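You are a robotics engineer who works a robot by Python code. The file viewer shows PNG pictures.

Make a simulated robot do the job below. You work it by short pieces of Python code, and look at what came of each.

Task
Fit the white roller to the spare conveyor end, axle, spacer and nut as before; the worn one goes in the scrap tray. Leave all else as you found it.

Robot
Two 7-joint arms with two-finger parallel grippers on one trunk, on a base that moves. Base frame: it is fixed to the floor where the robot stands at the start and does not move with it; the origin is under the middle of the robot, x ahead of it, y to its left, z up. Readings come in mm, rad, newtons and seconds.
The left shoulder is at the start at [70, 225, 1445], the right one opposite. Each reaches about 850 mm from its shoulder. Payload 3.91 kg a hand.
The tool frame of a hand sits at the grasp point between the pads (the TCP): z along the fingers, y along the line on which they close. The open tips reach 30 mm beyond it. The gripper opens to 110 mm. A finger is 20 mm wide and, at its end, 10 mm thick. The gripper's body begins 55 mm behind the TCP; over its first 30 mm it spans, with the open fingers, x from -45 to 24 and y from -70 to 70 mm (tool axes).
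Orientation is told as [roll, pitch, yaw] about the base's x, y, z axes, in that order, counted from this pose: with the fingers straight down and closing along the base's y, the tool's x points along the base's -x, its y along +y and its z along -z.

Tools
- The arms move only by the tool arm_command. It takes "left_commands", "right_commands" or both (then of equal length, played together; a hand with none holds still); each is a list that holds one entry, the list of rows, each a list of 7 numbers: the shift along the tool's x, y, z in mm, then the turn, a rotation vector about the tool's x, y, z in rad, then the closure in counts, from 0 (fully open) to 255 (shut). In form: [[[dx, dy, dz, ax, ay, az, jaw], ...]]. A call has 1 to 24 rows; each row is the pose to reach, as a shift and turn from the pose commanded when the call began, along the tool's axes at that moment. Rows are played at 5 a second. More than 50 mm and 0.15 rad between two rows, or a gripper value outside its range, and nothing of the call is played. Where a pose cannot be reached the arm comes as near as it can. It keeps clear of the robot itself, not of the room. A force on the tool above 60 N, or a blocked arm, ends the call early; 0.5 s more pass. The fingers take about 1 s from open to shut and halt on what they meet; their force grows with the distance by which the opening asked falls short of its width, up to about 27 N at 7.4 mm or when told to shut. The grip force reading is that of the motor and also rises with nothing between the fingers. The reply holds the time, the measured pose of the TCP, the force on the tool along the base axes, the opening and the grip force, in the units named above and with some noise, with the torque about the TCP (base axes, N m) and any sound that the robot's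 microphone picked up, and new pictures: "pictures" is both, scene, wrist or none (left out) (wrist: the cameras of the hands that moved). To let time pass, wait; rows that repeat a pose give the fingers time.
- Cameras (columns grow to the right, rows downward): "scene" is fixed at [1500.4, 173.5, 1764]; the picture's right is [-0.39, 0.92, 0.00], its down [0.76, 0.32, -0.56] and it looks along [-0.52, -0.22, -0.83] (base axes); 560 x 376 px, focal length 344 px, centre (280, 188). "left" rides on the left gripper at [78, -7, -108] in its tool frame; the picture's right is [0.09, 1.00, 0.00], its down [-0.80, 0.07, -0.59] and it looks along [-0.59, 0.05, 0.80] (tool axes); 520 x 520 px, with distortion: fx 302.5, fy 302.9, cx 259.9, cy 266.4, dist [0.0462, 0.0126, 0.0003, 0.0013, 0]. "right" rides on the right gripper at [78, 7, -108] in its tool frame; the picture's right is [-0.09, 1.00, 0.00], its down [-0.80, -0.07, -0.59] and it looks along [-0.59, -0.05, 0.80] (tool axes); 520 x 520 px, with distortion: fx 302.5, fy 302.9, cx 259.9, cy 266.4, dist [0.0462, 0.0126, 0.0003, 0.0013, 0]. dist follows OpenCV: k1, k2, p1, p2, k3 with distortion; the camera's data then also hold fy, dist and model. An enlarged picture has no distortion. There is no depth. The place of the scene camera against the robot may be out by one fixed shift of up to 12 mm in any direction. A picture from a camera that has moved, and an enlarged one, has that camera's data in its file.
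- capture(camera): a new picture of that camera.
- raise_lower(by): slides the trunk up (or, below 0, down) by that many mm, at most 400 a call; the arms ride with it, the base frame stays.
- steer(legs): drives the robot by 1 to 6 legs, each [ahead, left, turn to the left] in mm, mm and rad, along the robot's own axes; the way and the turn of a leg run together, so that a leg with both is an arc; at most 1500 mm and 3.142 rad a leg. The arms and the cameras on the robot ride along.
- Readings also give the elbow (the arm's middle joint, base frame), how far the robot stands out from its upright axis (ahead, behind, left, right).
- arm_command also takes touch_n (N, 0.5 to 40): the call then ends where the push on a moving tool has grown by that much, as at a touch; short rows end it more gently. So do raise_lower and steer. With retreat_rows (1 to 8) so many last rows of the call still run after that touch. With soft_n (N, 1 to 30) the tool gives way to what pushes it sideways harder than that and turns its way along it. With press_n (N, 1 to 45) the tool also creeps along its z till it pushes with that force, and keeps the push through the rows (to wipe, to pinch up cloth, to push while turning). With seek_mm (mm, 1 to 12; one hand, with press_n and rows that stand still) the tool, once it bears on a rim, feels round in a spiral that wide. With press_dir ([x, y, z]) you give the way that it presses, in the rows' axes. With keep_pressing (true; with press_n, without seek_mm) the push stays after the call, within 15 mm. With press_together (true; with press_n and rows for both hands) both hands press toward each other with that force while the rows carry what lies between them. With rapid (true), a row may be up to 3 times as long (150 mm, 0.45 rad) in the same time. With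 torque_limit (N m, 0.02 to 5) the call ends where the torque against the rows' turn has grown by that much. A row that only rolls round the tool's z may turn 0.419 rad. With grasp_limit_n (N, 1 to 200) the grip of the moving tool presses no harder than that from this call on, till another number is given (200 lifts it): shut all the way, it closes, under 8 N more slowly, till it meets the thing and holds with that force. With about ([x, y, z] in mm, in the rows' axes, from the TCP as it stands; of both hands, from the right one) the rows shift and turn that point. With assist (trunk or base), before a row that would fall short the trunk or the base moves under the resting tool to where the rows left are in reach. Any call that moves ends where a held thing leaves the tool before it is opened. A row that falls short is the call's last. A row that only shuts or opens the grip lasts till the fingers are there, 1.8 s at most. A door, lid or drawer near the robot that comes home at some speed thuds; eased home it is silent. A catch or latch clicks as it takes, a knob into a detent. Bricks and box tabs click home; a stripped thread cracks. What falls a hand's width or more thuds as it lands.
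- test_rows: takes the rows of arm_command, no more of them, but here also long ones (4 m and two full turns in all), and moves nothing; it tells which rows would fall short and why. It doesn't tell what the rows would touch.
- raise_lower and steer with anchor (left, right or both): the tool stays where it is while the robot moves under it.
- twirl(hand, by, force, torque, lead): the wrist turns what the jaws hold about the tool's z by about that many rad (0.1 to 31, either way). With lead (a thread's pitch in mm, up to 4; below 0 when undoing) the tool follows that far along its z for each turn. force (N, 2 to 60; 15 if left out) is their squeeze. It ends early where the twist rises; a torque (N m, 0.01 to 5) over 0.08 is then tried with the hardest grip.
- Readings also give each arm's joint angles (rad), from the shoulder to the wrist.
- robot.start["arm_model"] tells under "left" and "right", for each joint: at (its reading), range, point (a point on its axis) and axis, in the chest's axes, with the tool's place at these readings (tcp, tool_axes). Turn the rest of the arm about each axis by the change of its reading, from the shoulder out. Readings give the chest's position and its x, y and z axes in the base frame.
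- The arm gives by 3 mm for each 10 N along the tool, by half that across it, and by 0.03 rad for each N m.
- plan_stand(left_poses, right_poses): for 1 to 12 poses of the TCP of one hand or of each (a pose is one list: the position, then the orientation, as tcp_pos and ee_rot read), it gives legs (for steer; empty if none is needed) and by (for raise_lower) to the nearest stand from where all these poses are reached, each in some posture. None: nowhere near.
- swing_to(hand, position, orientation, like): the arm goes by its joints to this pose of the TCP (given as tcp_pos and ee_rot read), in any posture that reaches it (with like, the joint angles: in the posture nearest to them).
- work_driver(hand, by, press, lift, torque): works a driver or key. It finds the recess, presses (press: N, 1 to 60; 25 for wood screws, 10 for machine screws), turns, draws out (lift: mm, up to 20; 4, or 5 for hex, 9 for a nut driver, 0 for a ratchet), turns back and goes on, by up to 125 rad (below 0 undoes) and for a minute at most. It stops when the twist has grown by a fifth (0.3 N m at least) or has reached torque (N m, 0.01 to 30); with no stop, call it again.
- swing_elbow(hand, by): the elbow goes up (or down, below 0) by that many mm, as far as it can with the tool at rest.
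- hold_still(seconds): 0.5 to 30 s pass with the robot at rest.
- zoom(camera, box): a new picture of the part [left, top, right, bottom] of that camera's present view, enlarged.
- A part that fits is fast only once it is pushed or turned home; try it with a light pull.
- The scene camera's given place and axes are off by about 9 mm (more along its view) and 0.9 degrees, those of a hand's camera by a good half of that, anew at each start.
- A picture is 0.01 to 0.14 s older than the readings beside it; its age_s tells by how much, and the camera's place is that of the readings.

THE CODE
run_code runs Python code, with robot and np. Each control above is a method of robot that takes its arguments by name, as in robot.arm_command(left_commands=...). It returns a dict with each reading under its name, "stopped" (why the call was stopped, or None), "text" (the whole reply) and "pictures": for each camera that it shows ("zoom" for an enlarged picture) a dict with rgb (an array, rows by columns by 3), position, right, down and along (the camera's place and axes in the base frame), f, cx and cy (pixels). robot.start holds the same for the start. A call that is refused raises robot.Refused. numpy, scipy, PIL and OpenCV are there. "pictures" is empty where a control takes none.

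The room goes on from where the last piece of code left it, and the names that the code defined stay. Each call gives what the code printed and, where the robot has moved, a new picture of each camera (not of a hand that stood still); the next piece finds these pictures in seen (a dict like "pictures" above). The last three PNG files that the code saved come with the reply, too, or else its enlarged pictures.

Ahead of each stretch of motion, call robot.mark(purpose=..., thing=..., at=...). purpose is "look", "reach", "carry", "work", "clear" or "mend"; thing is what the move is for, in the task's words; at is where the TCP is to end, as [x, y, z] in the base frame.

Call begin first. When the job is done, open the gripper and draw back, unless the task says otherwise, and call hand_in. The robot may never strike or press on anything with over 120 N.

Request:
begin()

```text
The code runs in /workdir/runs/start0.
t: 0.0
left_tcp_pos: [286.7, 113.0, 1055.0]
left_ee_rot: [0.001, 0.002, 0.0]
left_ft_force: [-1.3, -0.2, 0.3]
left_torque: [0.01, 0.01, 0.0]
left_grip_width: 110.0
left_grasp_force: 0.1
left_joint angles: [-0.421, 0.164, -0.405, 2.295, -0.091, -1.847, 0.52]
left_elbow: [-32.0, 266.5, 1167.8]
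right_tcp_pos: [519.3, -279.8, 1000.5]
right_ee_rot: [-0.001, 0.002, 0.0]
right_ft_force: [-0.6, 1.0, -0.1]
right_torque: [0.01, 0.02, -0.03]
right_grip_width: 109.8
right_grasp_force: 0.0
right_joint angles: [0.29, 0.093, -0.086, 1.414, 0.742, -1.738, -0.679]
right_elbow: [176.0, -249.3, 1164.8]
trunk travel left (down, up): [-940.0, 0.0]
robot x, y, heading: [-4.0, -4.6, -0.006]
stands out: [572.0, 265.0, 332.0, 350.0]
chest position: [3.9, -0.6, 1445.3]
chest axes: [[1.0, 0.0, -0.0026], [0.0, 1.0, 0.0004], [0.0026, -0.0004, 1.0]]
at 0 s; pictures: scene, right, left
```

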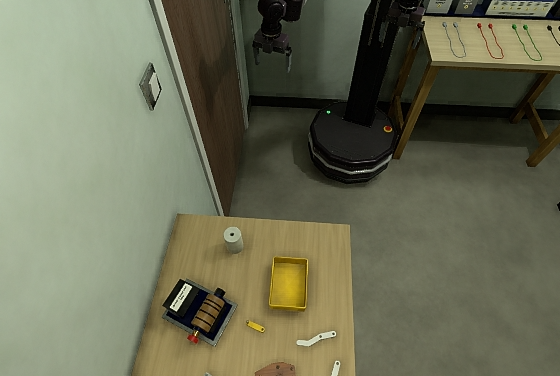

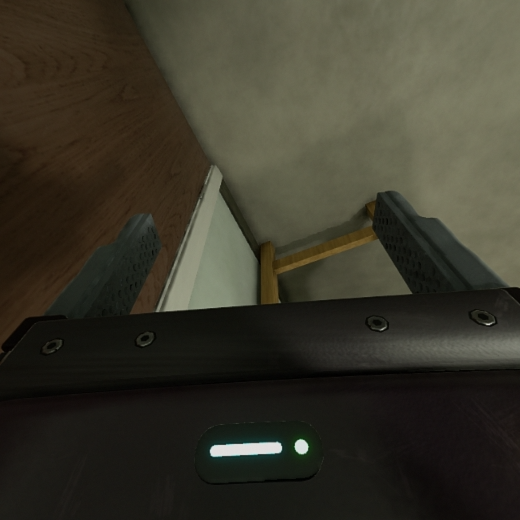

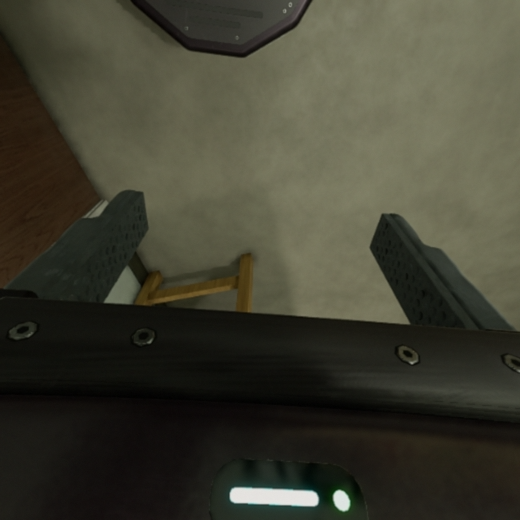

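```python
import json
print(robot.start.keys())
print(robot.start['text'])
print(json.dumps(robot.start['arm_model'],default=lambda o:o.tolist() if hasattr(o,'tolist') else str(o)))
for k,v in robot.start['pictures'].items():
    print(k,{a:b for a,b in v.items() if a!='rgb'})
z=robot.zoom(camera='scene',box=[150,265,250,360])
z2=robot.zoom(camera='scene',box=[120,200,380,376])
print(z['text'], {a:b for a,b in z['pictures']['zoom'].items() if a!='rgb'}, z['pictures']['zoom']['rgb'].shape)
```

```text
dict_keys(['stopped', 'text', 't', 'left_tcp_pos', 'left_ee_rot', 'left_ft_force', 'left_torque', 'left_grip_width', 'left_grasp_force', 'left_joint angles', 'left_elbow', 'right_tcp_pos', 'right_ee_rot', 'right_ft_force', 'right_torque', 'right_grip_width', 'right_grasp_force', 'right_joint angles', 'right_elbow', 'trunk travel left (down, up)', 'robot x, y, heading', 'stands out', 'chest position', 'chest axes', 'pictures', 'arm_model'])
t: 0.0
left_tcp_pos: [286.7, 113.0, 1055.0]
left_ee_rot: [0.001, 0.002, 0.0]
left_ft_force: [-1.3, -0.2, 0.3]
left_torque: [0.01, 0.01, 0.0]
left_grip_width: 110.0
left_grasp_force: 0.1
left_joint angles: [-0.421, 0.164, -0.405, 2.295, -0.091, -1.847, 0.52]
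left_elbow: [-32.0, 266.5, 1167.8]
right_tcp_pos: [519.3, -279.8, 1000.5]
right_ee_rot: [-0.001, 0.002, 0.0]
right_ft_force: [-0.6, 1.0, -0.1]
right_torque: [0.01, 0.02, -0.03]
right_grip_width: 109.8
right_grasp_force: 0.0
right_joint angles: [0.29, 0.093, -0.086, 1.414, 0.742, -1.738, -0.679]
right_elbow: [176.0, -249.3, 1164.8]
trunk travel left (down, up): [-940.0, 0.0]
robot x, y, heading: [-4.0, -4.6, -0.006]
stands out: [572.0, 265.0, 332.0, 350.0]
chest position: [3.9, -0.6, 1445.3]
chest axes: [[1.0, 0.0, -0.0026], [0.0, 1.0, 0.0004], [0.0026, -0.0004, 1.0]]
{"left": {"at": [-0.42028, 0.16336, -0.40404, 2.29546, -0.08988, -1.84673, 0.51993], "range": [[-1.15192, 2.96706], [-0.40143, 2.56563], [-2.56563, 2.56563], [0.03491, 2.51327], [-1.46608, 1.46608], [-2.00713, 2.00713], [-3.00197, 3.00197]], "point": [[66.2, 155.5, 0.3], [66.2, 225.5, 0.3], [30.2, 240.1, -80.9], [-37.5, 266.4, -278.9], [216.7, 150.3, -219.8], [279.2, 114.4, -199.1], [279.5, 114.4, -254.1]], "axis": [[0.0, -1.0, 0.0004], [0.9141, -0.0001, -0.4056], [0.4002, -0.1623, 0.9019], [-0.42, -0.9072, 0.0231], [-0.2403, 0.1357, 0.9612], [-0.4969, -0.8678, -0.0017], [-0.0041, 0.0004, 1.0]], "slides": [false, false, false, false, false, false, false], "tcp": [280.0, 114.3, -389.1], "tool_axes": [[-1.0, 0.0001, -0.0041], [0.0001, 1.0, -0.0004], [0.0041, -0.0004, -1.0]]}, "right": {"at": [0.28903, 0.09215, -0.08604, 1.41389, 0.74246, -1.73782, -0.67876], "range": [[-1.15192, 2.96706], [-0.40143, 2.56563], [-2.56563, 2.56563], [0.03491, 2.51327], [-1.46608, 1.46608], [-2.00713, 2.00713], [-3.00197, 3.00197]], "point": [[66.2, -154.5, 0.4], [66.2, -224.5, 0.4], [92.0, -232.8, -85.4], [171.3, -250.5, -280.1], [455.9, -232.6, -263.7], [513.5, -279.0, -251.0], [513.7, -279.0, -306.0]], "axis": [[0.0, -1.0, 0.0004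], [-0.9578, -0.0001, -0.2876], [0.2864, -0.0924, -0.9537], [0.0559, -0.992, 0.1129], [0.1335, -0.1046, -0.9855], [-0.6278, -0.7784, -0.0024], [0.0042, -0.0003, -1.0]], "slides": [false, false, false, false, false, false, false], "tcp": [514.3, -279.1, -441.0], "tool_axes": [[-1.0, 0.0, -0.0042], [0.0, 1.0, -0.0003], [0.0042, -0.0003, -1.0]]}}
scene {'position': array([1500.4,  173.5, 1764. ]), 'right': array([-0.3923,  0.9199,  0.    ]), 'down': array([ 0.7617,  0.3248, -0.5607]), 'along': array([-0.5157, -0.2199, -0.828 ]), 'f': 344.4, 'cx': 280.0, 'cy': 188.0, 'age_s': 0.027}
right {'position': array([ 441.4, -273.6, 1108.6]), 'right': array([8.750e-02, 9.961e-01, 1.000e-04]), 'down': array([ 0.8018, -0.0705,  0.5934]), 'along': array([ 0.5911, -0.0519, -0.8048]), 'f': 302.5, 'cx': 259.9, 'cy': 266.4, 'fy': 302.9, 'dist': array([0.0462, 0.0126, 0.0003, 0.0013, 0.    ]), 'model': 'radial', 'age_s': 0.051}
left {'position': array([ 209.2,  107. , 1161.2]), 'right': array([-8.730e-02,  9.962e-01, -3.000e-04]), 'down': array([0.8013, 0.0704, 0.594 ]), 'along': array([ 0.5918,  0.0516, -0.8044]), 'f': 302.5, 'cx': 259.9, 'cy': 266.4, 'fy': 302.9, 'dist': array([0.0462, 0.0126, 0.0003, 0.0013, 0.    ]), 'model': 'radial', 'age_s': 0.033}
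3.96 times; it has an f, cx and cy of its own {'position': array([1500.4,  173.5, 1764. ]), 'right': array([-0.3923,  0.9199,  0.    ]), 'down': array([ 0.7617,  0.3248, -0.5607]), 'along': array([-0.5157, -0.2199, -0.828 ]), 'f': 1363.2, 'cx': 596.6, 'cy': -304.8, 'age_s': 0.027} (376, 560, 3)
at 0 s; pictures: 002_zoom.png, 003_zoom.png
```

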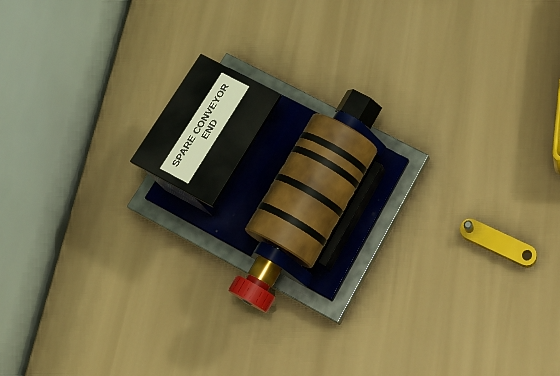

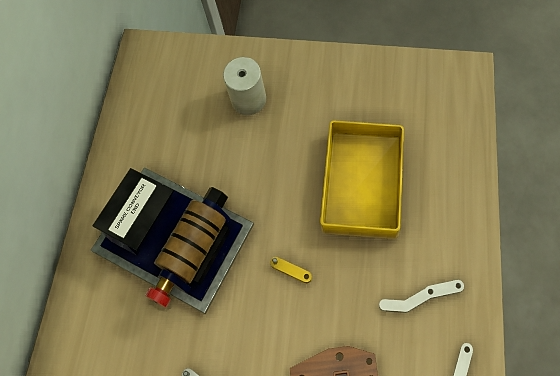

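```python
from PIL import Image
Z={}
def zm(cam,box,name=None):
    r=robot.zoom(camera=cam,box=box); p=r['pictures']['zoom']
    if name: Z[name]=p
    return p
def save(p,name,scale=1):
    im=Image.fromarray(p['rgb'] if isinstance(p,dict) else p)
    if scale!=1: im=im.resize((int(im.width*scale),int(im.height*scale)),Image.LANCZOS)
    im.save(name)
a=zm('scene',[175,315,225,349],'knob'); b=zm('scene',[190,280,240,314],'nut'); c=zm('scene',[205,222,261,260],'white')
save(a,'a.png',2);save(b,'b.png',2);save(c,'c.png',2)
for p in (a,b,c): print(p['f'],p['cx'],p['cy'],p['rgb'].shape)
```

```text
3808.9 1164.7 -1404.5 (376, 560, 3)
3808.9 998.8 -1017.4 (376, 560, 3)
3408.0 745.1 -336.4 (376, 560, 3)
at 0 s; pictures: a.png, b.png, c.png
```

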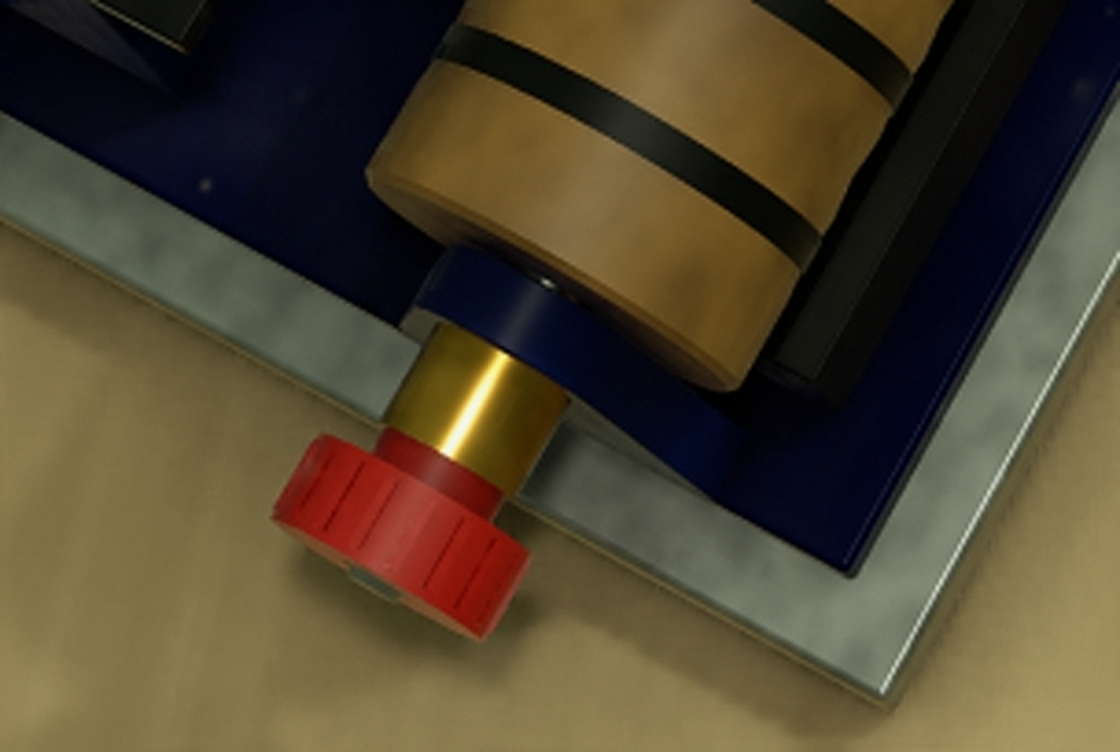

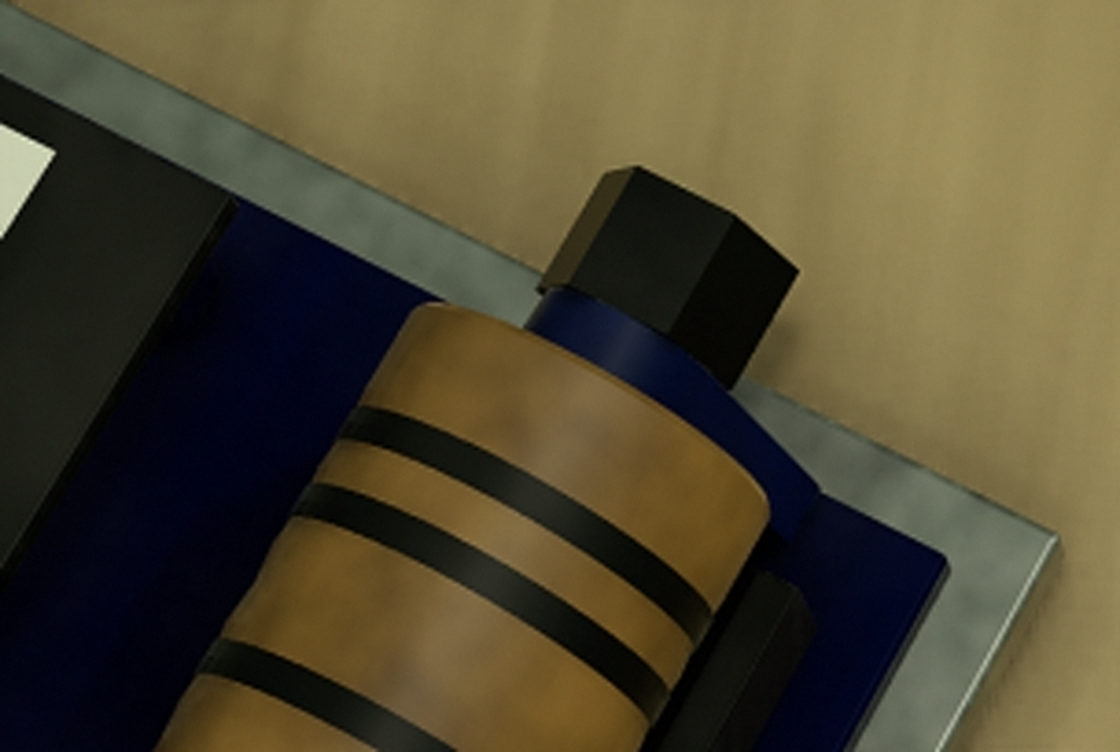

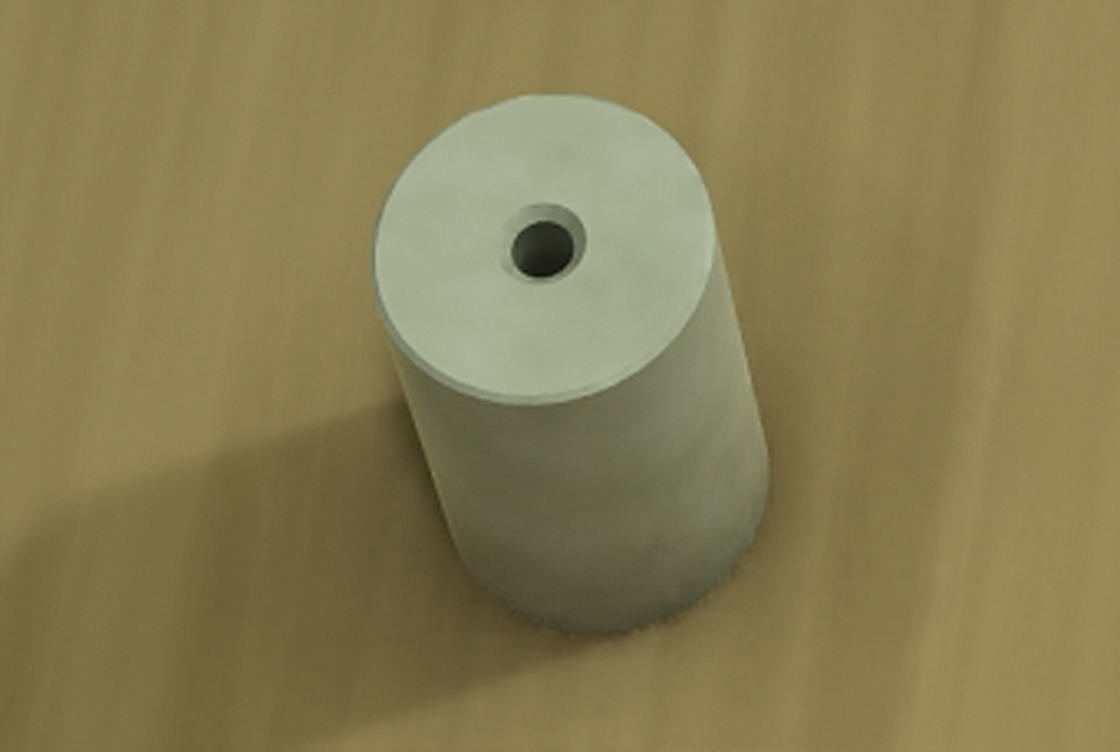

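```python
import cv2
from scipy.spatial.transform import Rotation as Rot
np.set_printoptions(precision=3,suppress=True,linewidth=150)
def ray(p,u,v):
    if 'dist' in p and p['dist'] is not None and np.any(p['dist']):
        K=np.array([[p['f'],0,p['cx']],[0,p.get('fy',p['f']),p['cy']],[0,0,1]])
        x,y=cv2.undistortPoints(np.array([[[u,v]]],float),K,np.array(p['dist'],float))[0,0]
    else:
        x=(u-p['cx'])/p['f']; y=(v-p['cy'])/p.get('fy',p['f'])
    d=np.array(p['along'])+x*np.array(p['right'])+y*np.array(p['down'])
    return np.array(p['position'],float), d/np.linalg.norm(d)
def onz(p,u,v,z):
    o,d=ray(p,u,v); return o+d*(z-o[2])/d[2]
def proj(p,P):
    q=np.array(P,float)-p['position']
    x=q@p['right'];y=q@p['down'];z=q@p['along']
    x=x/z;y=y/z
    if 'dist' in p and p['dist'] is not None and np.any(p['dist']):
        k1,k2,p1,p2,k3=p['dist']; r2=x*x+y*y; s=1+k1*r2+k2*r2**2+k3*r2**3
        x,y=x*s+2*p1*x*y+p2*(r2+2*x*x), y*s+p1*(r2+2*y*y)+2*p2*x*y
    return np.stack([p['cx']+p['f']*x,p['cy']+p.get('fy',p['f'])*y],-1)
def tri(*obs):
    A=np.zeros((3,3));b=np.zeros(3);rs=[]
    for p,u,v in obs:
        o,d=ray(p,u,v);M=np.eye(3)-np.outer(d,d);A+=M;b+=M@o;rs.append((o,d))
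    X=np.linalg.solve(A,b)
    return X,[float(np.linalg.norm(np.cross(X-o,d))) for o,d in rs]
S0=robot.start['pictures']
r1=zm('right',[200,160,400,360],'r1'); l1=zm('left',[100,200,280,380],'l1'); s1=zm('scene',[100,0,560,309],'s1')
save(r1,'a.png',2);save(l1,'b.png',2);save(s1,'c.png',2)
print({a:b for a,b in r1.items() if a!='rgb'})
```

```text
{'position': array([ 441.4, -273.6, 1108.6]), 'right': array([0.087, 0.996, 0.   ]), 'down': array([ 0.802, -0.07 ,  0.593]), 'along': array([ 0.591, -0.052, -0.805]), 'f': 792.6, 'cx': 157.0, 'cy': 276.4, 'age_s': 0.051}
at 0 s; pictures: a.png, b.png, c.png
```

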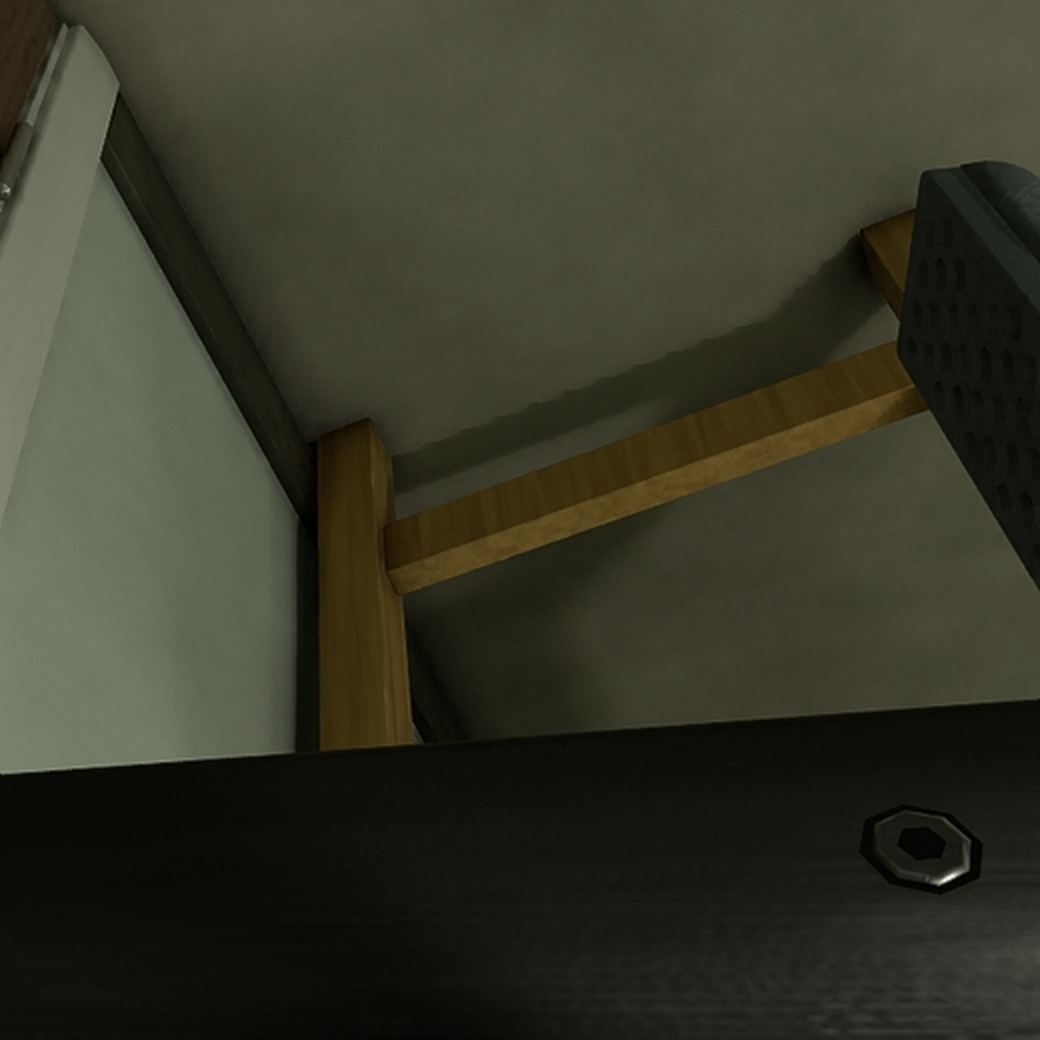

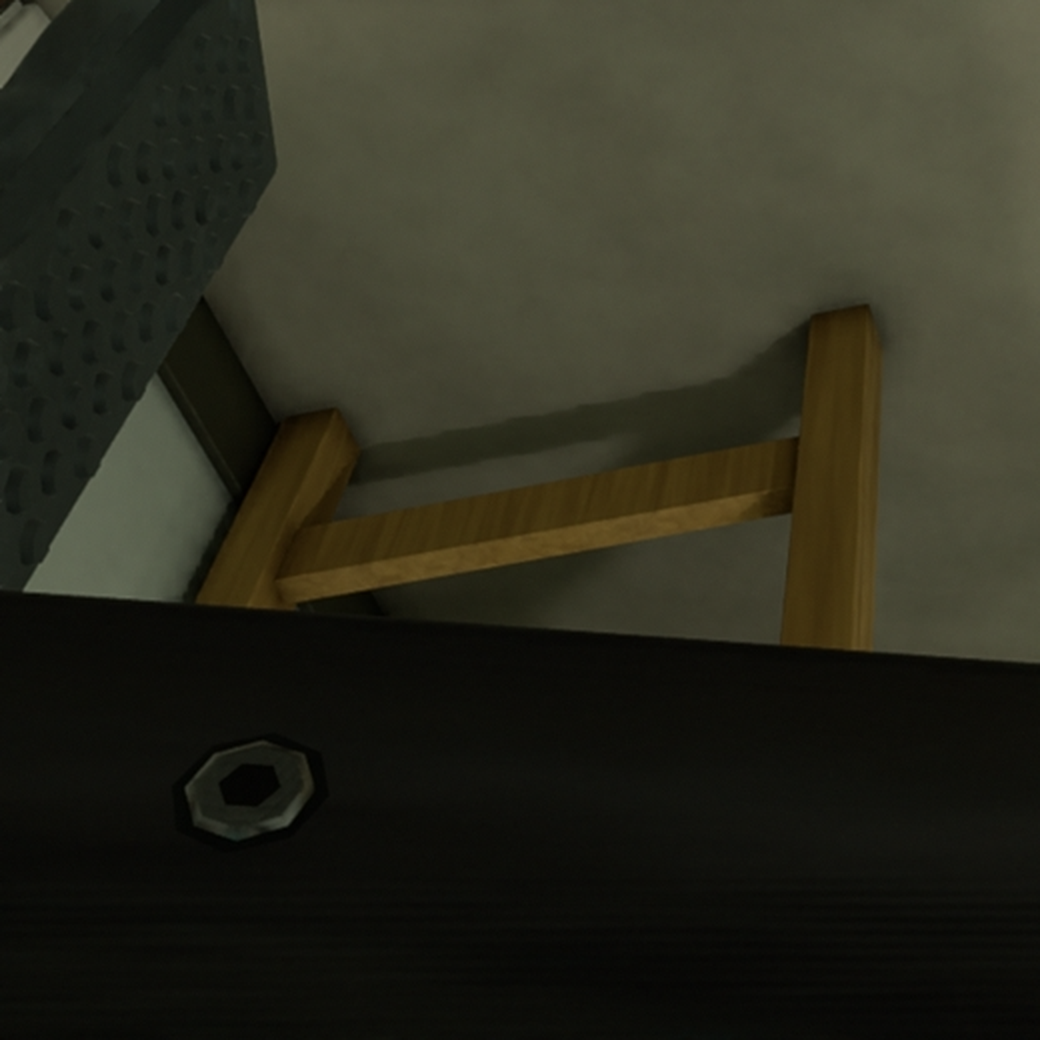

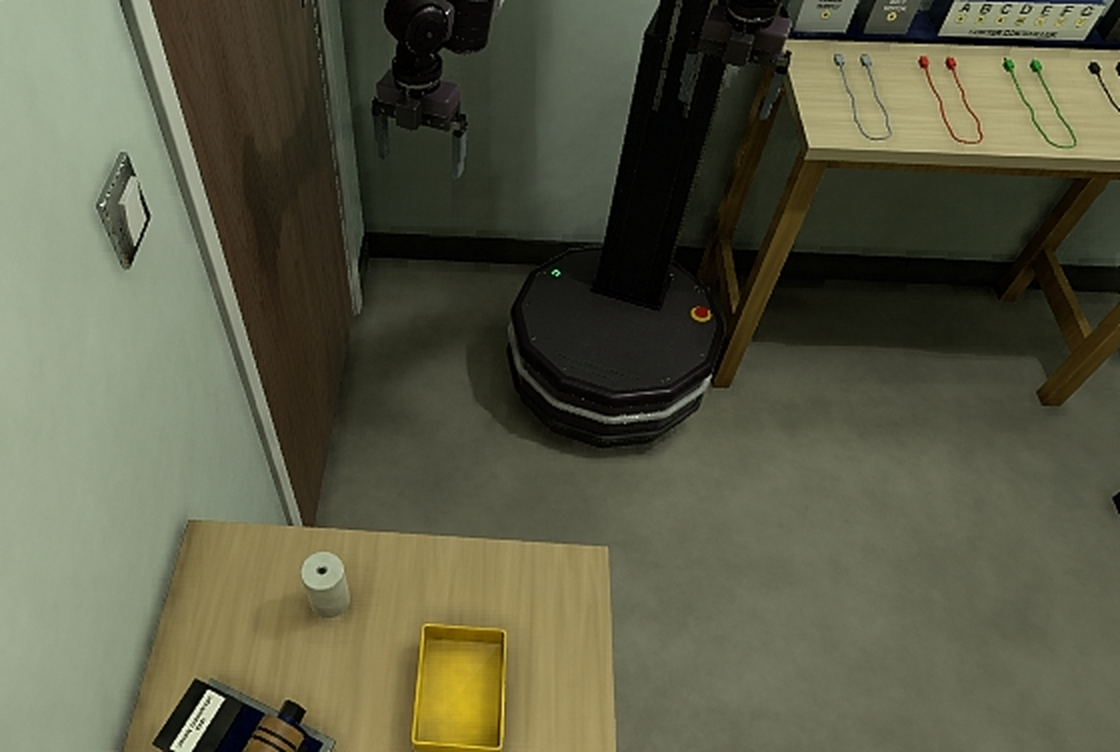

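```python
print('legs right cam',onz(r1,317/2,438/2,0),onz(r1,369/2,418/2,0),onz(r1,862/2,230/2,0))
print('legs left cam',onz(l1,282/2,420/2,0),onz(l1,336/2,408/2,0),onz(l1,812/2,314/2,0),onz(l1,868/2,304/2,0))
print('skirting',onz(r1,120/2,92/2,0),onz(r1,310/2,440/2,0))
sc=S0['scene']
for z in (700,750,800,850,900,950):
    A=onz(s1,189/2,520/2,z);B=onz(s1,608/2,546/2,z);C=onz(sc,355,375,z);D=onz(sc,132,375,z)
    print(z,A,B,C,D,np.linalg.norm(A-B),np.degrees(np.arctan2(*(C-B)[[1,0]])),np.degrees(np.arctan2(*(D-A)[[1,0]])),np.degrees(np.arctan2(*(B-A)[[1,0]])))
print('other table leg',onz(s1,722/2,387/2,0),onz(s1,1050/2,404/2,0),'black thing',onz(s1,1115/2,505/2,0),'corner',onz(s1,366/2,258/2,0), 'door',onz(s1,355/2,315/2,0),onz(s1,315/2,525/2,0))
```

```text
legs right cam [1138.644 -332.326    0.   ] [1123.151 -288.305    0.   ] [990.04   93.863   0.   ]
legs left cam [1146.574 -345.473    0.   ] [1129.927 -299.306    0.   ] [1001.475   88.736    0.   ] [988.016 132.508   0.   ]
skirting [ 835.376 -447.507    0.   ] [1140.078 -338.251    0.   ]
700 [1081.799 -401.046  700.   ] [883.143 173.819 700.   ] [1324.187  320.808  700.   ] [1562.85  -238.829  700.   ] 608.2221862320528 18.43194231142504 18.634790548023194 109.06357071035791
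750 [1101.47  -374.047  750.   ] [912.149 173.804 750.   ] [1332.468  313.886  750.   ] [1559.915 -219.453  750.   ] 579.6403165782909 18.431942311425026 18.634790548023194 109.06357071035791
800 [1121.141 -347.047  800.   ] [941.156 173.789 800.   ] [1340.748  306.964  800.   ] [1556.98  -200.076  800.   ] 551.058446924529 18.43194231142504 18.634790548023187 109.0635707103579
850 [1140.812 -320.048  850.   ] [970.162 173.774 850.   ] [1349.029  300.041  850.   ] [1554.046 -180.7    850.   ] 522.4765772707672 18.431942311425036 18.634790548023183 109.06357071035792
900 [1160.483 -293.049  900.   ] [999.169 173.759 900.   ] [1357.31   293.119  900.   ] [1551.111 -161.324  900.   ] 493.89470761700534 18.431942311425036 18.634790548023197 109.06357071035792
950 [1180.154 -266.049  950.   ] [1028.175  173.744  950.   ] [1365.59   286.196  950.   ] [1548.176 -141.947  950.   ] 465.31283796324334 18.431942311425036 18.634790548023187 109.0635707103579
other table leg [-109.34   317.566    0.   ] [-393.681 1131.773    0.   ] black thing [-118.927 1283.139   -0.   ] corner [-183.903 -783.889    0.   ] door [  40.874 -709.946    0.   ] [ 699.095 -492.087    0.   ]
at 0 s; pictures: none, as the robot has not moved
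```

```python
th=np.radians(19.0); U=np.array([np.cos(th),np.sin(th),0]); N=np.array([-np.sin(th),np.cos(th),0])
kn,nu,wh=Z['knob'],Z['nut'],Z['white']
zz=z['pictures']['zoom'] if isinstance(z,dict) else None
zA=zm('scene',[150,265,250,360],'A'); zB=zm('scene',[120,200,380,376],'B')
save(zA,'a.png',3)
for T in (750,800):
    print('T',T)
    c1=onz(kn,884/2,695/2,T+6); c2=onz(nu,1056/2,538/2,T+6); c3=onz(zA,224,53,T+6); c4=onz(zA,127,206,T+6)
    print('plate',c1,c2,c3,c4,np.linalg.norm(c1-c2),np.linalg.norm(c2-c3),np.degrees(np.arctan2(*(c1-c2)[[1,0]])),np.degrees(np.arctan2(*(c2-c3)[[1,0]])))
    for h in (50,60,70,80,90):
        tip=onz(kn,375/2,585/2,T+h); hd=onz(nu,700/2,230/2,T+h); rc=onz(zA,312,190,T+h)
        print(h,'tip',tip,'head',hd,'roller',rc,np.linalg.norm(tip-hd), 'mid plate',(c1+c2)/2)
    b=onz(wh,610/2,485/2,T)
    print('white base',b,[ (h,onz(wh,545/2,243/2,T+h)) for h in (70,80,90)], np.linalg.norm(onz(wh,374/2,255/2,T+80)-onz(wh,716/2,235/2,T+80)))
    print('tray',[onz(zB,*q,T+35) for q in [(330,121),(405,125),(400,232),(320,226)]])
    print('n of roller',rc@N,'u',rc@U)
```

```text
T 750
plate [1416.02   -53.961  756.   ] [1292.377  -48.346  756.   ] [1284.829 -225.582  756.   ] [1408.013 -229.551  756.   ] 123.77064073698203 177.3968482360191 -2.600183106564905 87.56140310871346
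50 tip [1432.704 -104.836  800.   ] head [1284.844  -97.887  800.   ] roller [1353.373 -101.311  800.   ] 148.0231195943061 mid plate [1354.198  -51.154  756.   ]
60 tip [1433.406 -101.949  810.   ] head [1287.08   -95.072  810.   ] roller [1354.898  -98.46   810.   ] 146.48761005494612 mid plate [1354.198  -51.154  756.   ]
70 tip [1434.108  -99.061  820.   ] head [1289.316  -92.257  820.   ] roller [1356.424  -95.609  820.   ] 144.95210051558632 mid plate [1354.198  -51.154  756.   ]
80 tip [1434.811  -96.174  830.   ] head [1291.552  -89.442  830.   ] roller [1357.949  -92.759  830.   ] 143.4165909762263 mid plate [1354.198  -51.154  756.   ]
90 tip [1435.513  -93.287  840.   ] head [1293.788  -86.626  840.   ] roller [1359.474  -89.908  840.   ] 141.88108143686608 mid plate [1354.198  -51.154  756.   ]
white base [1131.751 -137.892  750.   ] [(70, array([1125.285, -144.003,  820.   ])), (80, array([1129.259, -140.639,  830.   ])), (90, array([1133.233, -137.276,  840.   ]))] 51.721037358815416
tray [array([1129.077,   -6.54 ,  785.   ]), array([1093.053,   93.245,  785.   ]), array([1233.895,  138.803,  785.   ]), array([1267.686,   40.083,  785.   ])]
n of roller -527.6110736622986 u 1256.136654077005
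T 800
plate [1420.205  -42.678  806.   ] [1302.695  -37.342  806.   ] [1295.522 -205.787  806.   ] [1412.596 -209.558  806.   ] 117.63122403375867 168.59740139891505 -2.600183106564924 87.56140310871336
50 tip [1436.215  -90.399  850.   ] head [1296.024  -83.811  850.   ] roller [1360.999  -87.057  850.   ] 140.34557189750606 mid plate [1361.45  -40.01  806.  ]
60 tip [1436.917  -87.512  860.   ] head [1298.26   -80.996  860.   ] roller [1362.524  -84.207  860.   ] 138.81006235814604 mid plate [1361.45  -40.01  806.  ]
70 tip [1437.62   -84.625  870.   ] head [1300.496  -78.181  870.   ] roller [1364.049  -81.356  870.   ] 137.27455281878605 mid plate [1361.45  -40.01  806.  ]
80 tip [1438.322  -81.738  880.   ] head [1302.733  -75.366  880.   ] roller [1365.575  -78.505  880.   ] 135.73904327942603 mid plate [1361.45  -40.01  806.  ]
90 tip [1439.024  -78.85   890.   ] head [1304.969  -72.55   890.   ] roller [1367.1    -75.654  890.   ] 134.203533740066 mid plate [1361.45  -40.01  806.  ]
white base [1149.929 -122.537  800.   ] [(70, array([1145.154, -127.186,  870.   ])), (80, array([1149.127, -123.822,  880.   ])), (90, array([1153.101, -120.459,  890.   ]))] 48.952245208986014
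tray [array([1148.041,    2.655,  835.   ]), array([1113.857,   97.344,  835.   ]), array([1247.506,  140.575,  835.   ]), array([1279.572,   46.897,  835.   ])]
n of roller -516.6166966286805 u 1267.9876005894794
at 0 s; pictures: a.png
```

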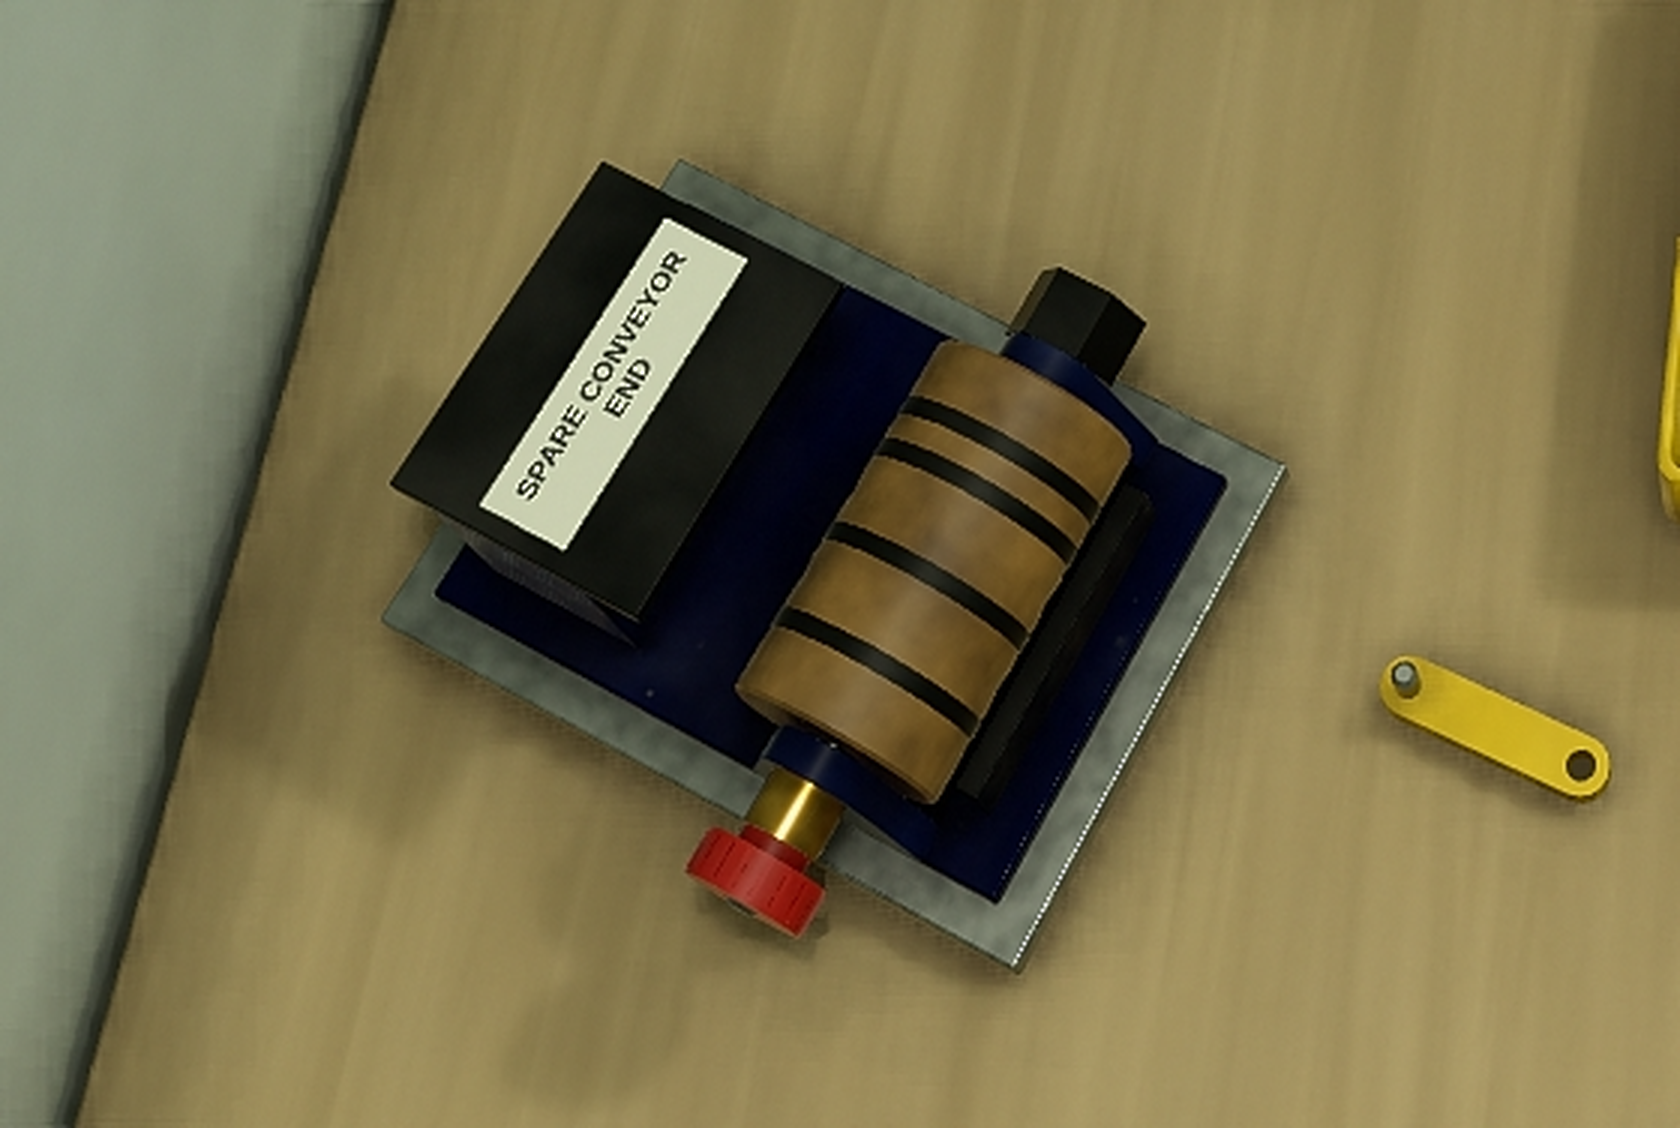

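```python
ST=dict(robot.start)
def upd(r,show=True):
    global ST
    for k,v in r.items():
        if k not in('pictures',): ST[k]=v
    if show: print(r['text'])
    return r
def leg_to(cur,tgt):
    x,y,h=cur; X,Y,H=tgt; d=H-h
    dl=np.array([[np.cos(h),np.sin(h)],[-np.sin(h),np.cos(h)]])@np.array([X-x,Y-y])
    if abs(d)<1e-6: return [float(dl[0]),float(dl[1]),0.0]
    M=np.array([[np.sin(d),-(1-np.cos(d))],[1-np.cos(d),np.sin(d)]])/d
    v=np.linalg.solve(M,dl); return [float(v[0]),float(v[1]),float(d)]
p0=ST['robot x, y, heading']
p1=list((330*U)[:2])+[0.0]; p2=list((1200*U+200*N)[:2])+[np.radians(-45)]
legs=[leg_to(p0,p1),leg_to(p1,p2)]
print(legs,p2)
robot.mark(purpose='reach',thing='spare conveyor end',at=[1240,15,1000])
r=upd(robot.steer(legs=legs))
```

```text
[[315.684069410903, 112.9852182480314, 0.006], [532.6525806066102, 745.2786509877628, -0.7853981633974483]] [np.float64(1069.508659827749), np.float64(579.7855004684515), np.float64(-0.7853981633974483)]
t: 6.8
left_tcp_pos: [1358.5, 463.5, 1053.8]
left_ee_rot: [-0.002, 0.004, -0.792]
left_ft_force: [0.0, 0.2, -0.4]
left_torque: [0.01, 0.02, -0.03]
left_grip_width: 110.0
left_grasp_force: 0.2
left_joint angles: [-0.422, 0.164, -0.405, 2.297, -0.091, -1.847, 0.52]
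left_elbow: [1239.6, 795.9, 1165.5]
right_tcp_pos: [1243.9, 20.5, 1000.5]
right_ee_rot: [-0.001, 0.003, -0.79]
right_ft_force: [1.2, 0.1, 0.1]
right_torque: [0.0, -0.02, 0.01]
right_grip_width: 109.8
right_grasp_force: 0.0
right_joint angles: [0.286, 0.094, -0.087, 1.417, 0.744, -1.74, -0.679]
right_elbow: [1020.5, 287.3, 1164.7]
trunk travel left (down, up): [-940.0, 0.0]
robot x, y, heading: [1079.9, 587.9, -0.79]
stands out: [572.0, 265.0, 334.0, 348.0]
chest position: [1080.6, 584.3, 1444.7]
chest axes: [[0.7038, -0.7104, -0.0036], [0.7104, 0.7038, -0.0012], [0.0034, -0.0017, 1.0]]
cut short: leg 2
at 7 s; pictures: scene, right, left
```

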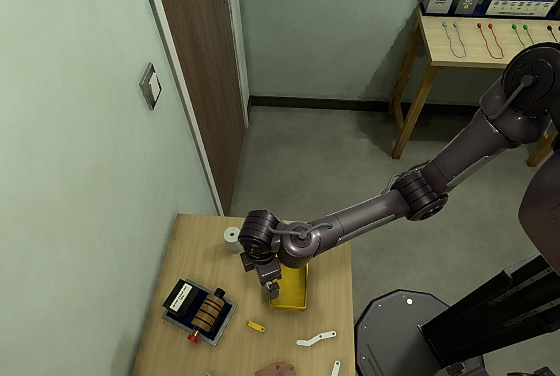

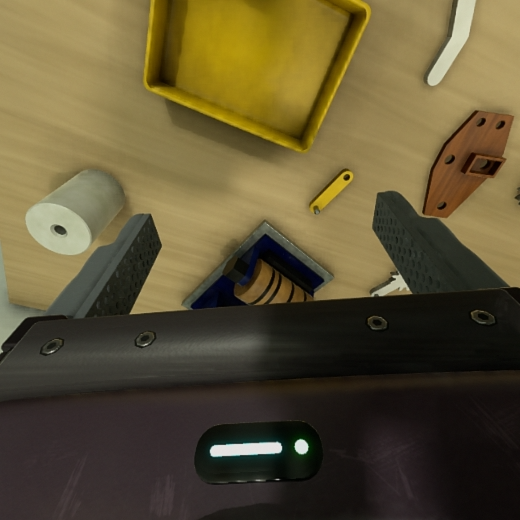

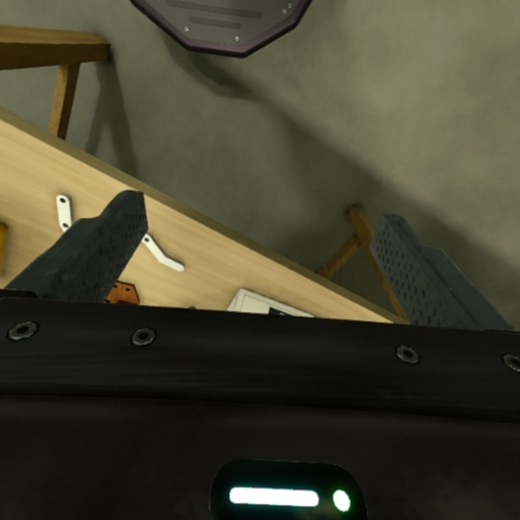

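```python
print(r['stopped'], [k for k in r.keys()])
S1=dict(seen)
R1=zm('right',[175,190,345,360],'R1'); R2=zm('right',[10,150,140,280],'R2'); L1=zm('left',[0,150,400,340],'L1')
R3=zm('right',[330,90,520,310],'R3')
save(R1,'a.png',2);save(R2,'b.png',2);save(L1,'c.png',2)
```

```text
None ['stopped', 'text', 't', 'left_tcp_pos', 'left_ee_rot', 'left_ft_force', 'left_torque', 'left_grip_width', 'left_grasp_force', 'left_joint angles', 'left_elbow', 'right_tcp_pos', 'right_ee_rot', 'right_ft_force', 'right_torque', 'right_grip_width', 'right_grasp_force', 'right_joint angles', 'right_elbow', 'trunk travel left (down, up)', 'robot x, y, heading', 'stands out', 'chest position', 'chest axes', 'cut short', 'pictures']
at 7 s; pictures: a.png, b.png, c.png
```

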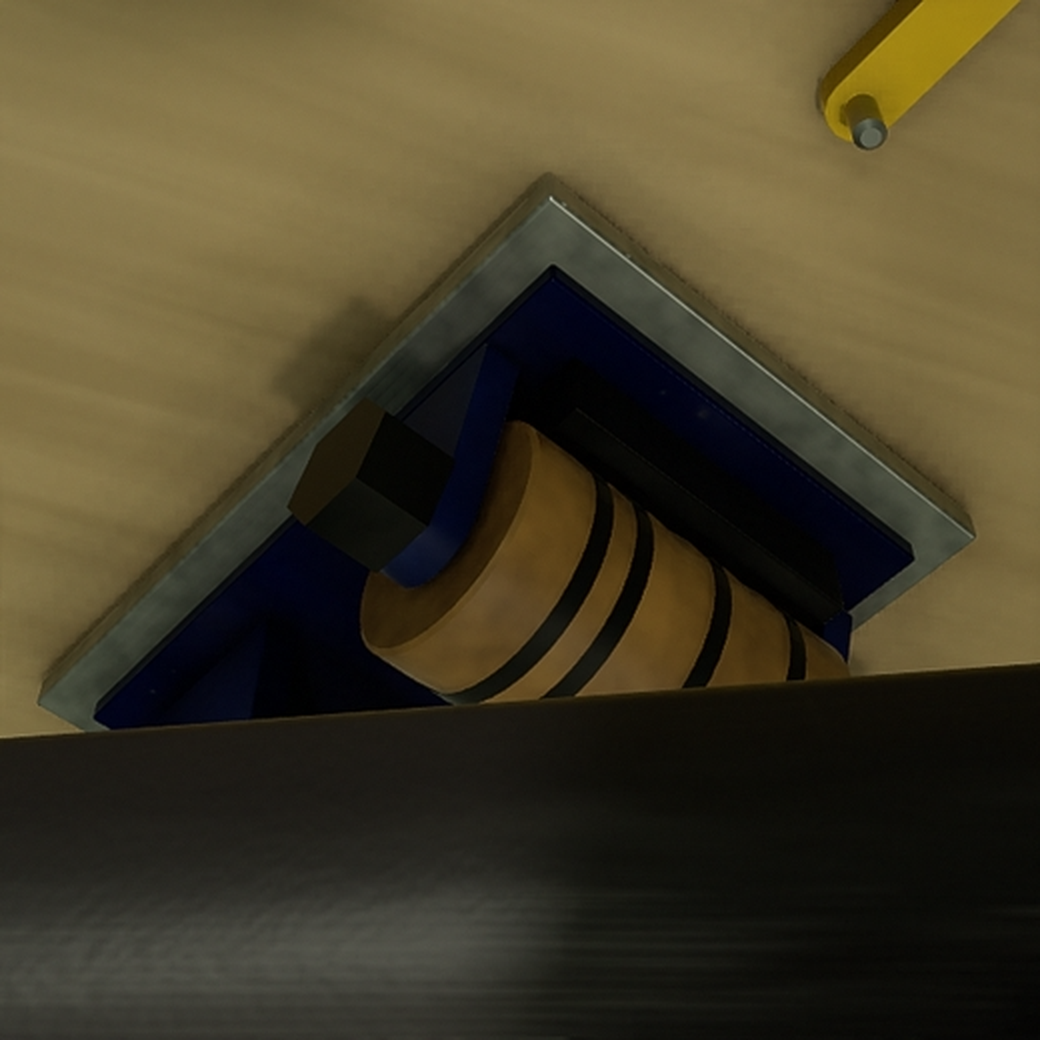

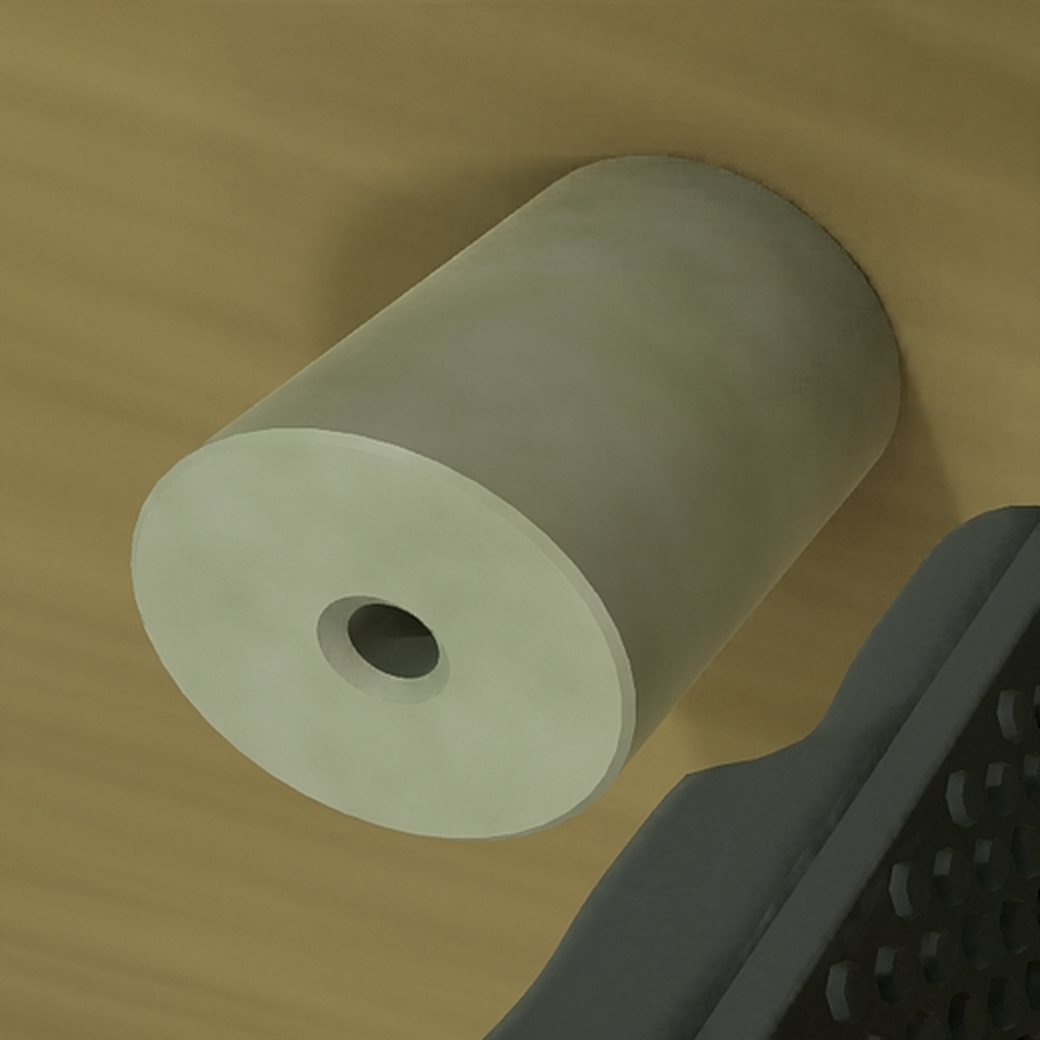

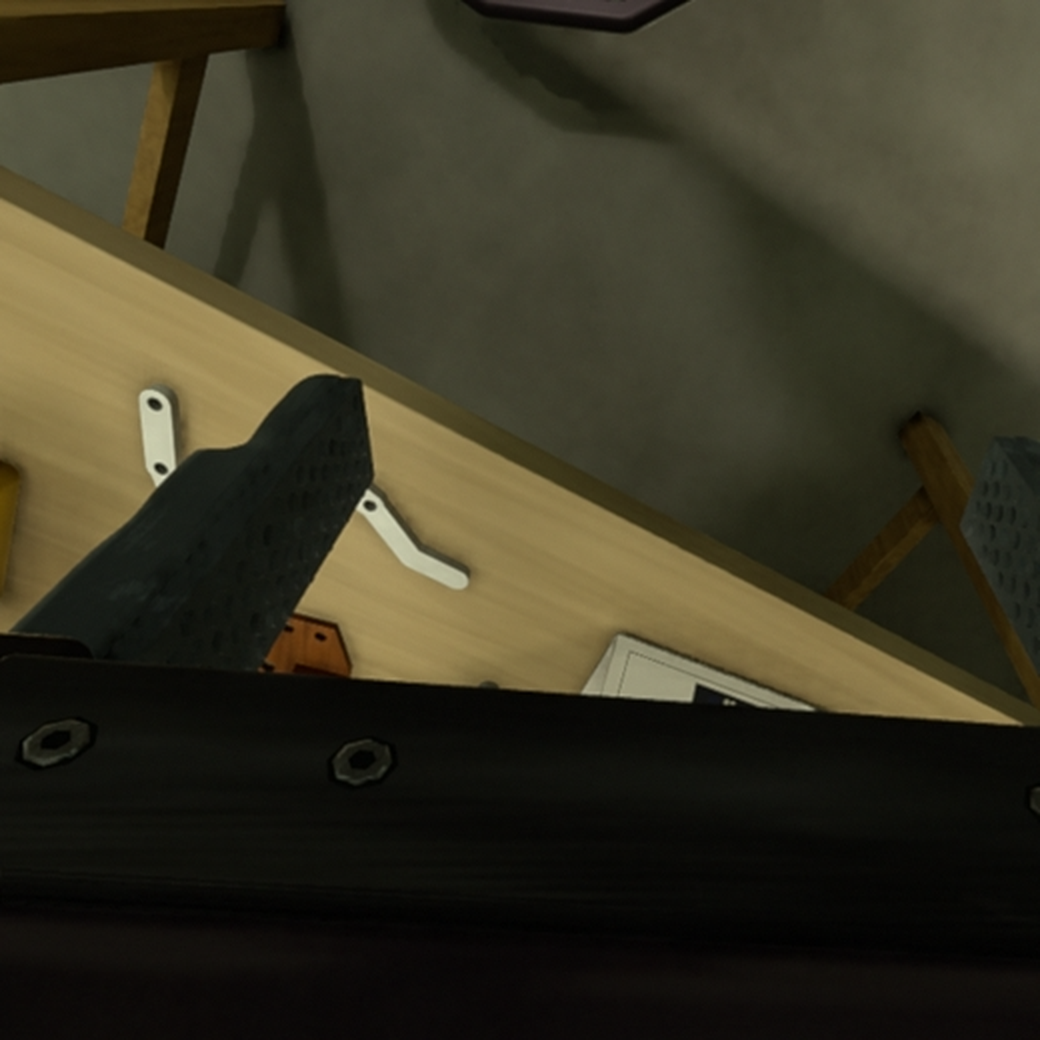

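```python
pts={
'plate_fh':[(nu,1056/2,538/2),(R1,552/2,198/2)],
'plate_fn':[(kn,884/2,695/2),(R1,974/2,537/2)],
'plate_bh':[(zA,680/3,159/3),(R1,38/2,701/2)],
'blue_fh':[(nu,947/2,562/2),(R1,554/2,275/2)],
'blue_fn':[(kn,847/2,570/2),(R1,914/2,558/2)],
'hex_a':[(nu,733/2,214/2),(R1,357/2,476/2)],
'hex_b':[(nu,637/2,166/2),(R1,305/2,526/2)],
'hex_c':[(nu,798/2,270/2),(R1,385/2,410/2)],
'hex_a2':[(nu,667/2,334/2),(R1,427/2,526/2)],
'pin':[(zA,1404/3,675/3),(R1,871/2,137/2)],
'white_top':[(wh,545/2,243/2),(R2,384/2,649/2)],
'tray_c1':[(zB,320,226),(S1['right'],307,151)],
}
for k,o in pts.items(): print(k,*tri(*o))
print('legs',onz(L1,280/2,45/2,0),onz(L1,900/2,430/2,0), [ (q@U,q@N) for q in (onz(L1,280/2,5/2,0),onz(L1,915/2,414/2,0))])
def bright(p,g=0.5):
    a=p['rgb'] if isinstance(p,dict) else p
    return (255*(a/255.)**g).astype(np.uint8)
save(bright(R1),'a.png',2); save(R3,'b.png',2)
s2=zm('scene',[200,180,340,310]); save(bright(s2,0.7),'c.png',2)
```

```text
plate_fh [1301.833  -39.161  804.297] [1.4776687209711121, 1.477668720971119]
plate_fn [1419.982  -43.586  805.585] [0.812995116839703, 0.8129951168397234]
plate_bh [1294.011 -204.318  809.115] [1.9173249499827614, 1.917324949982654]
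blue_fh [1310.691  -49.063  809.476] [1.524697296304028, 1.5246972963041623]
blue_fn [1410.367  -52.836  811.301] [0.8505247561033578, 0.8505247561034697]
hex_a [1293.     -81.086  854.537] [1.4041398241918566, 1.4041398241920324]
hex_b [1292.339  -94.534  855.486] [1.7671866512393928, 1.7671866512393333]
hex_c [1293.061  -74.24   842.083] [1.6052078943116928, 1.6052078943117563]
hex_a2 [1308.766  -81.596  854.782] [1.6256736547212254, 1.625673654721216]
pin [1334.041    8.332  812.222] [0.9520363027851196, 0.9520363027850887]
white_top [1148.863 -123.008  885.346] [2.320770511484885, 2.3207705114849593]
tray_c1 [1277.004   45.98   824.2  ] [0.5500483665131476, 0.5500483665131592]
legs [1043.258  114.751    0.   ] [1968.506  422.526    0.   ] [(np.float64(1013.330246024271), np.float64(-191.54368531872169)), (np.float64(2000.9504850959768), np.float64(-208.3352557480442))]
at 7 s; pictures: a.png, b.png, c.png
```

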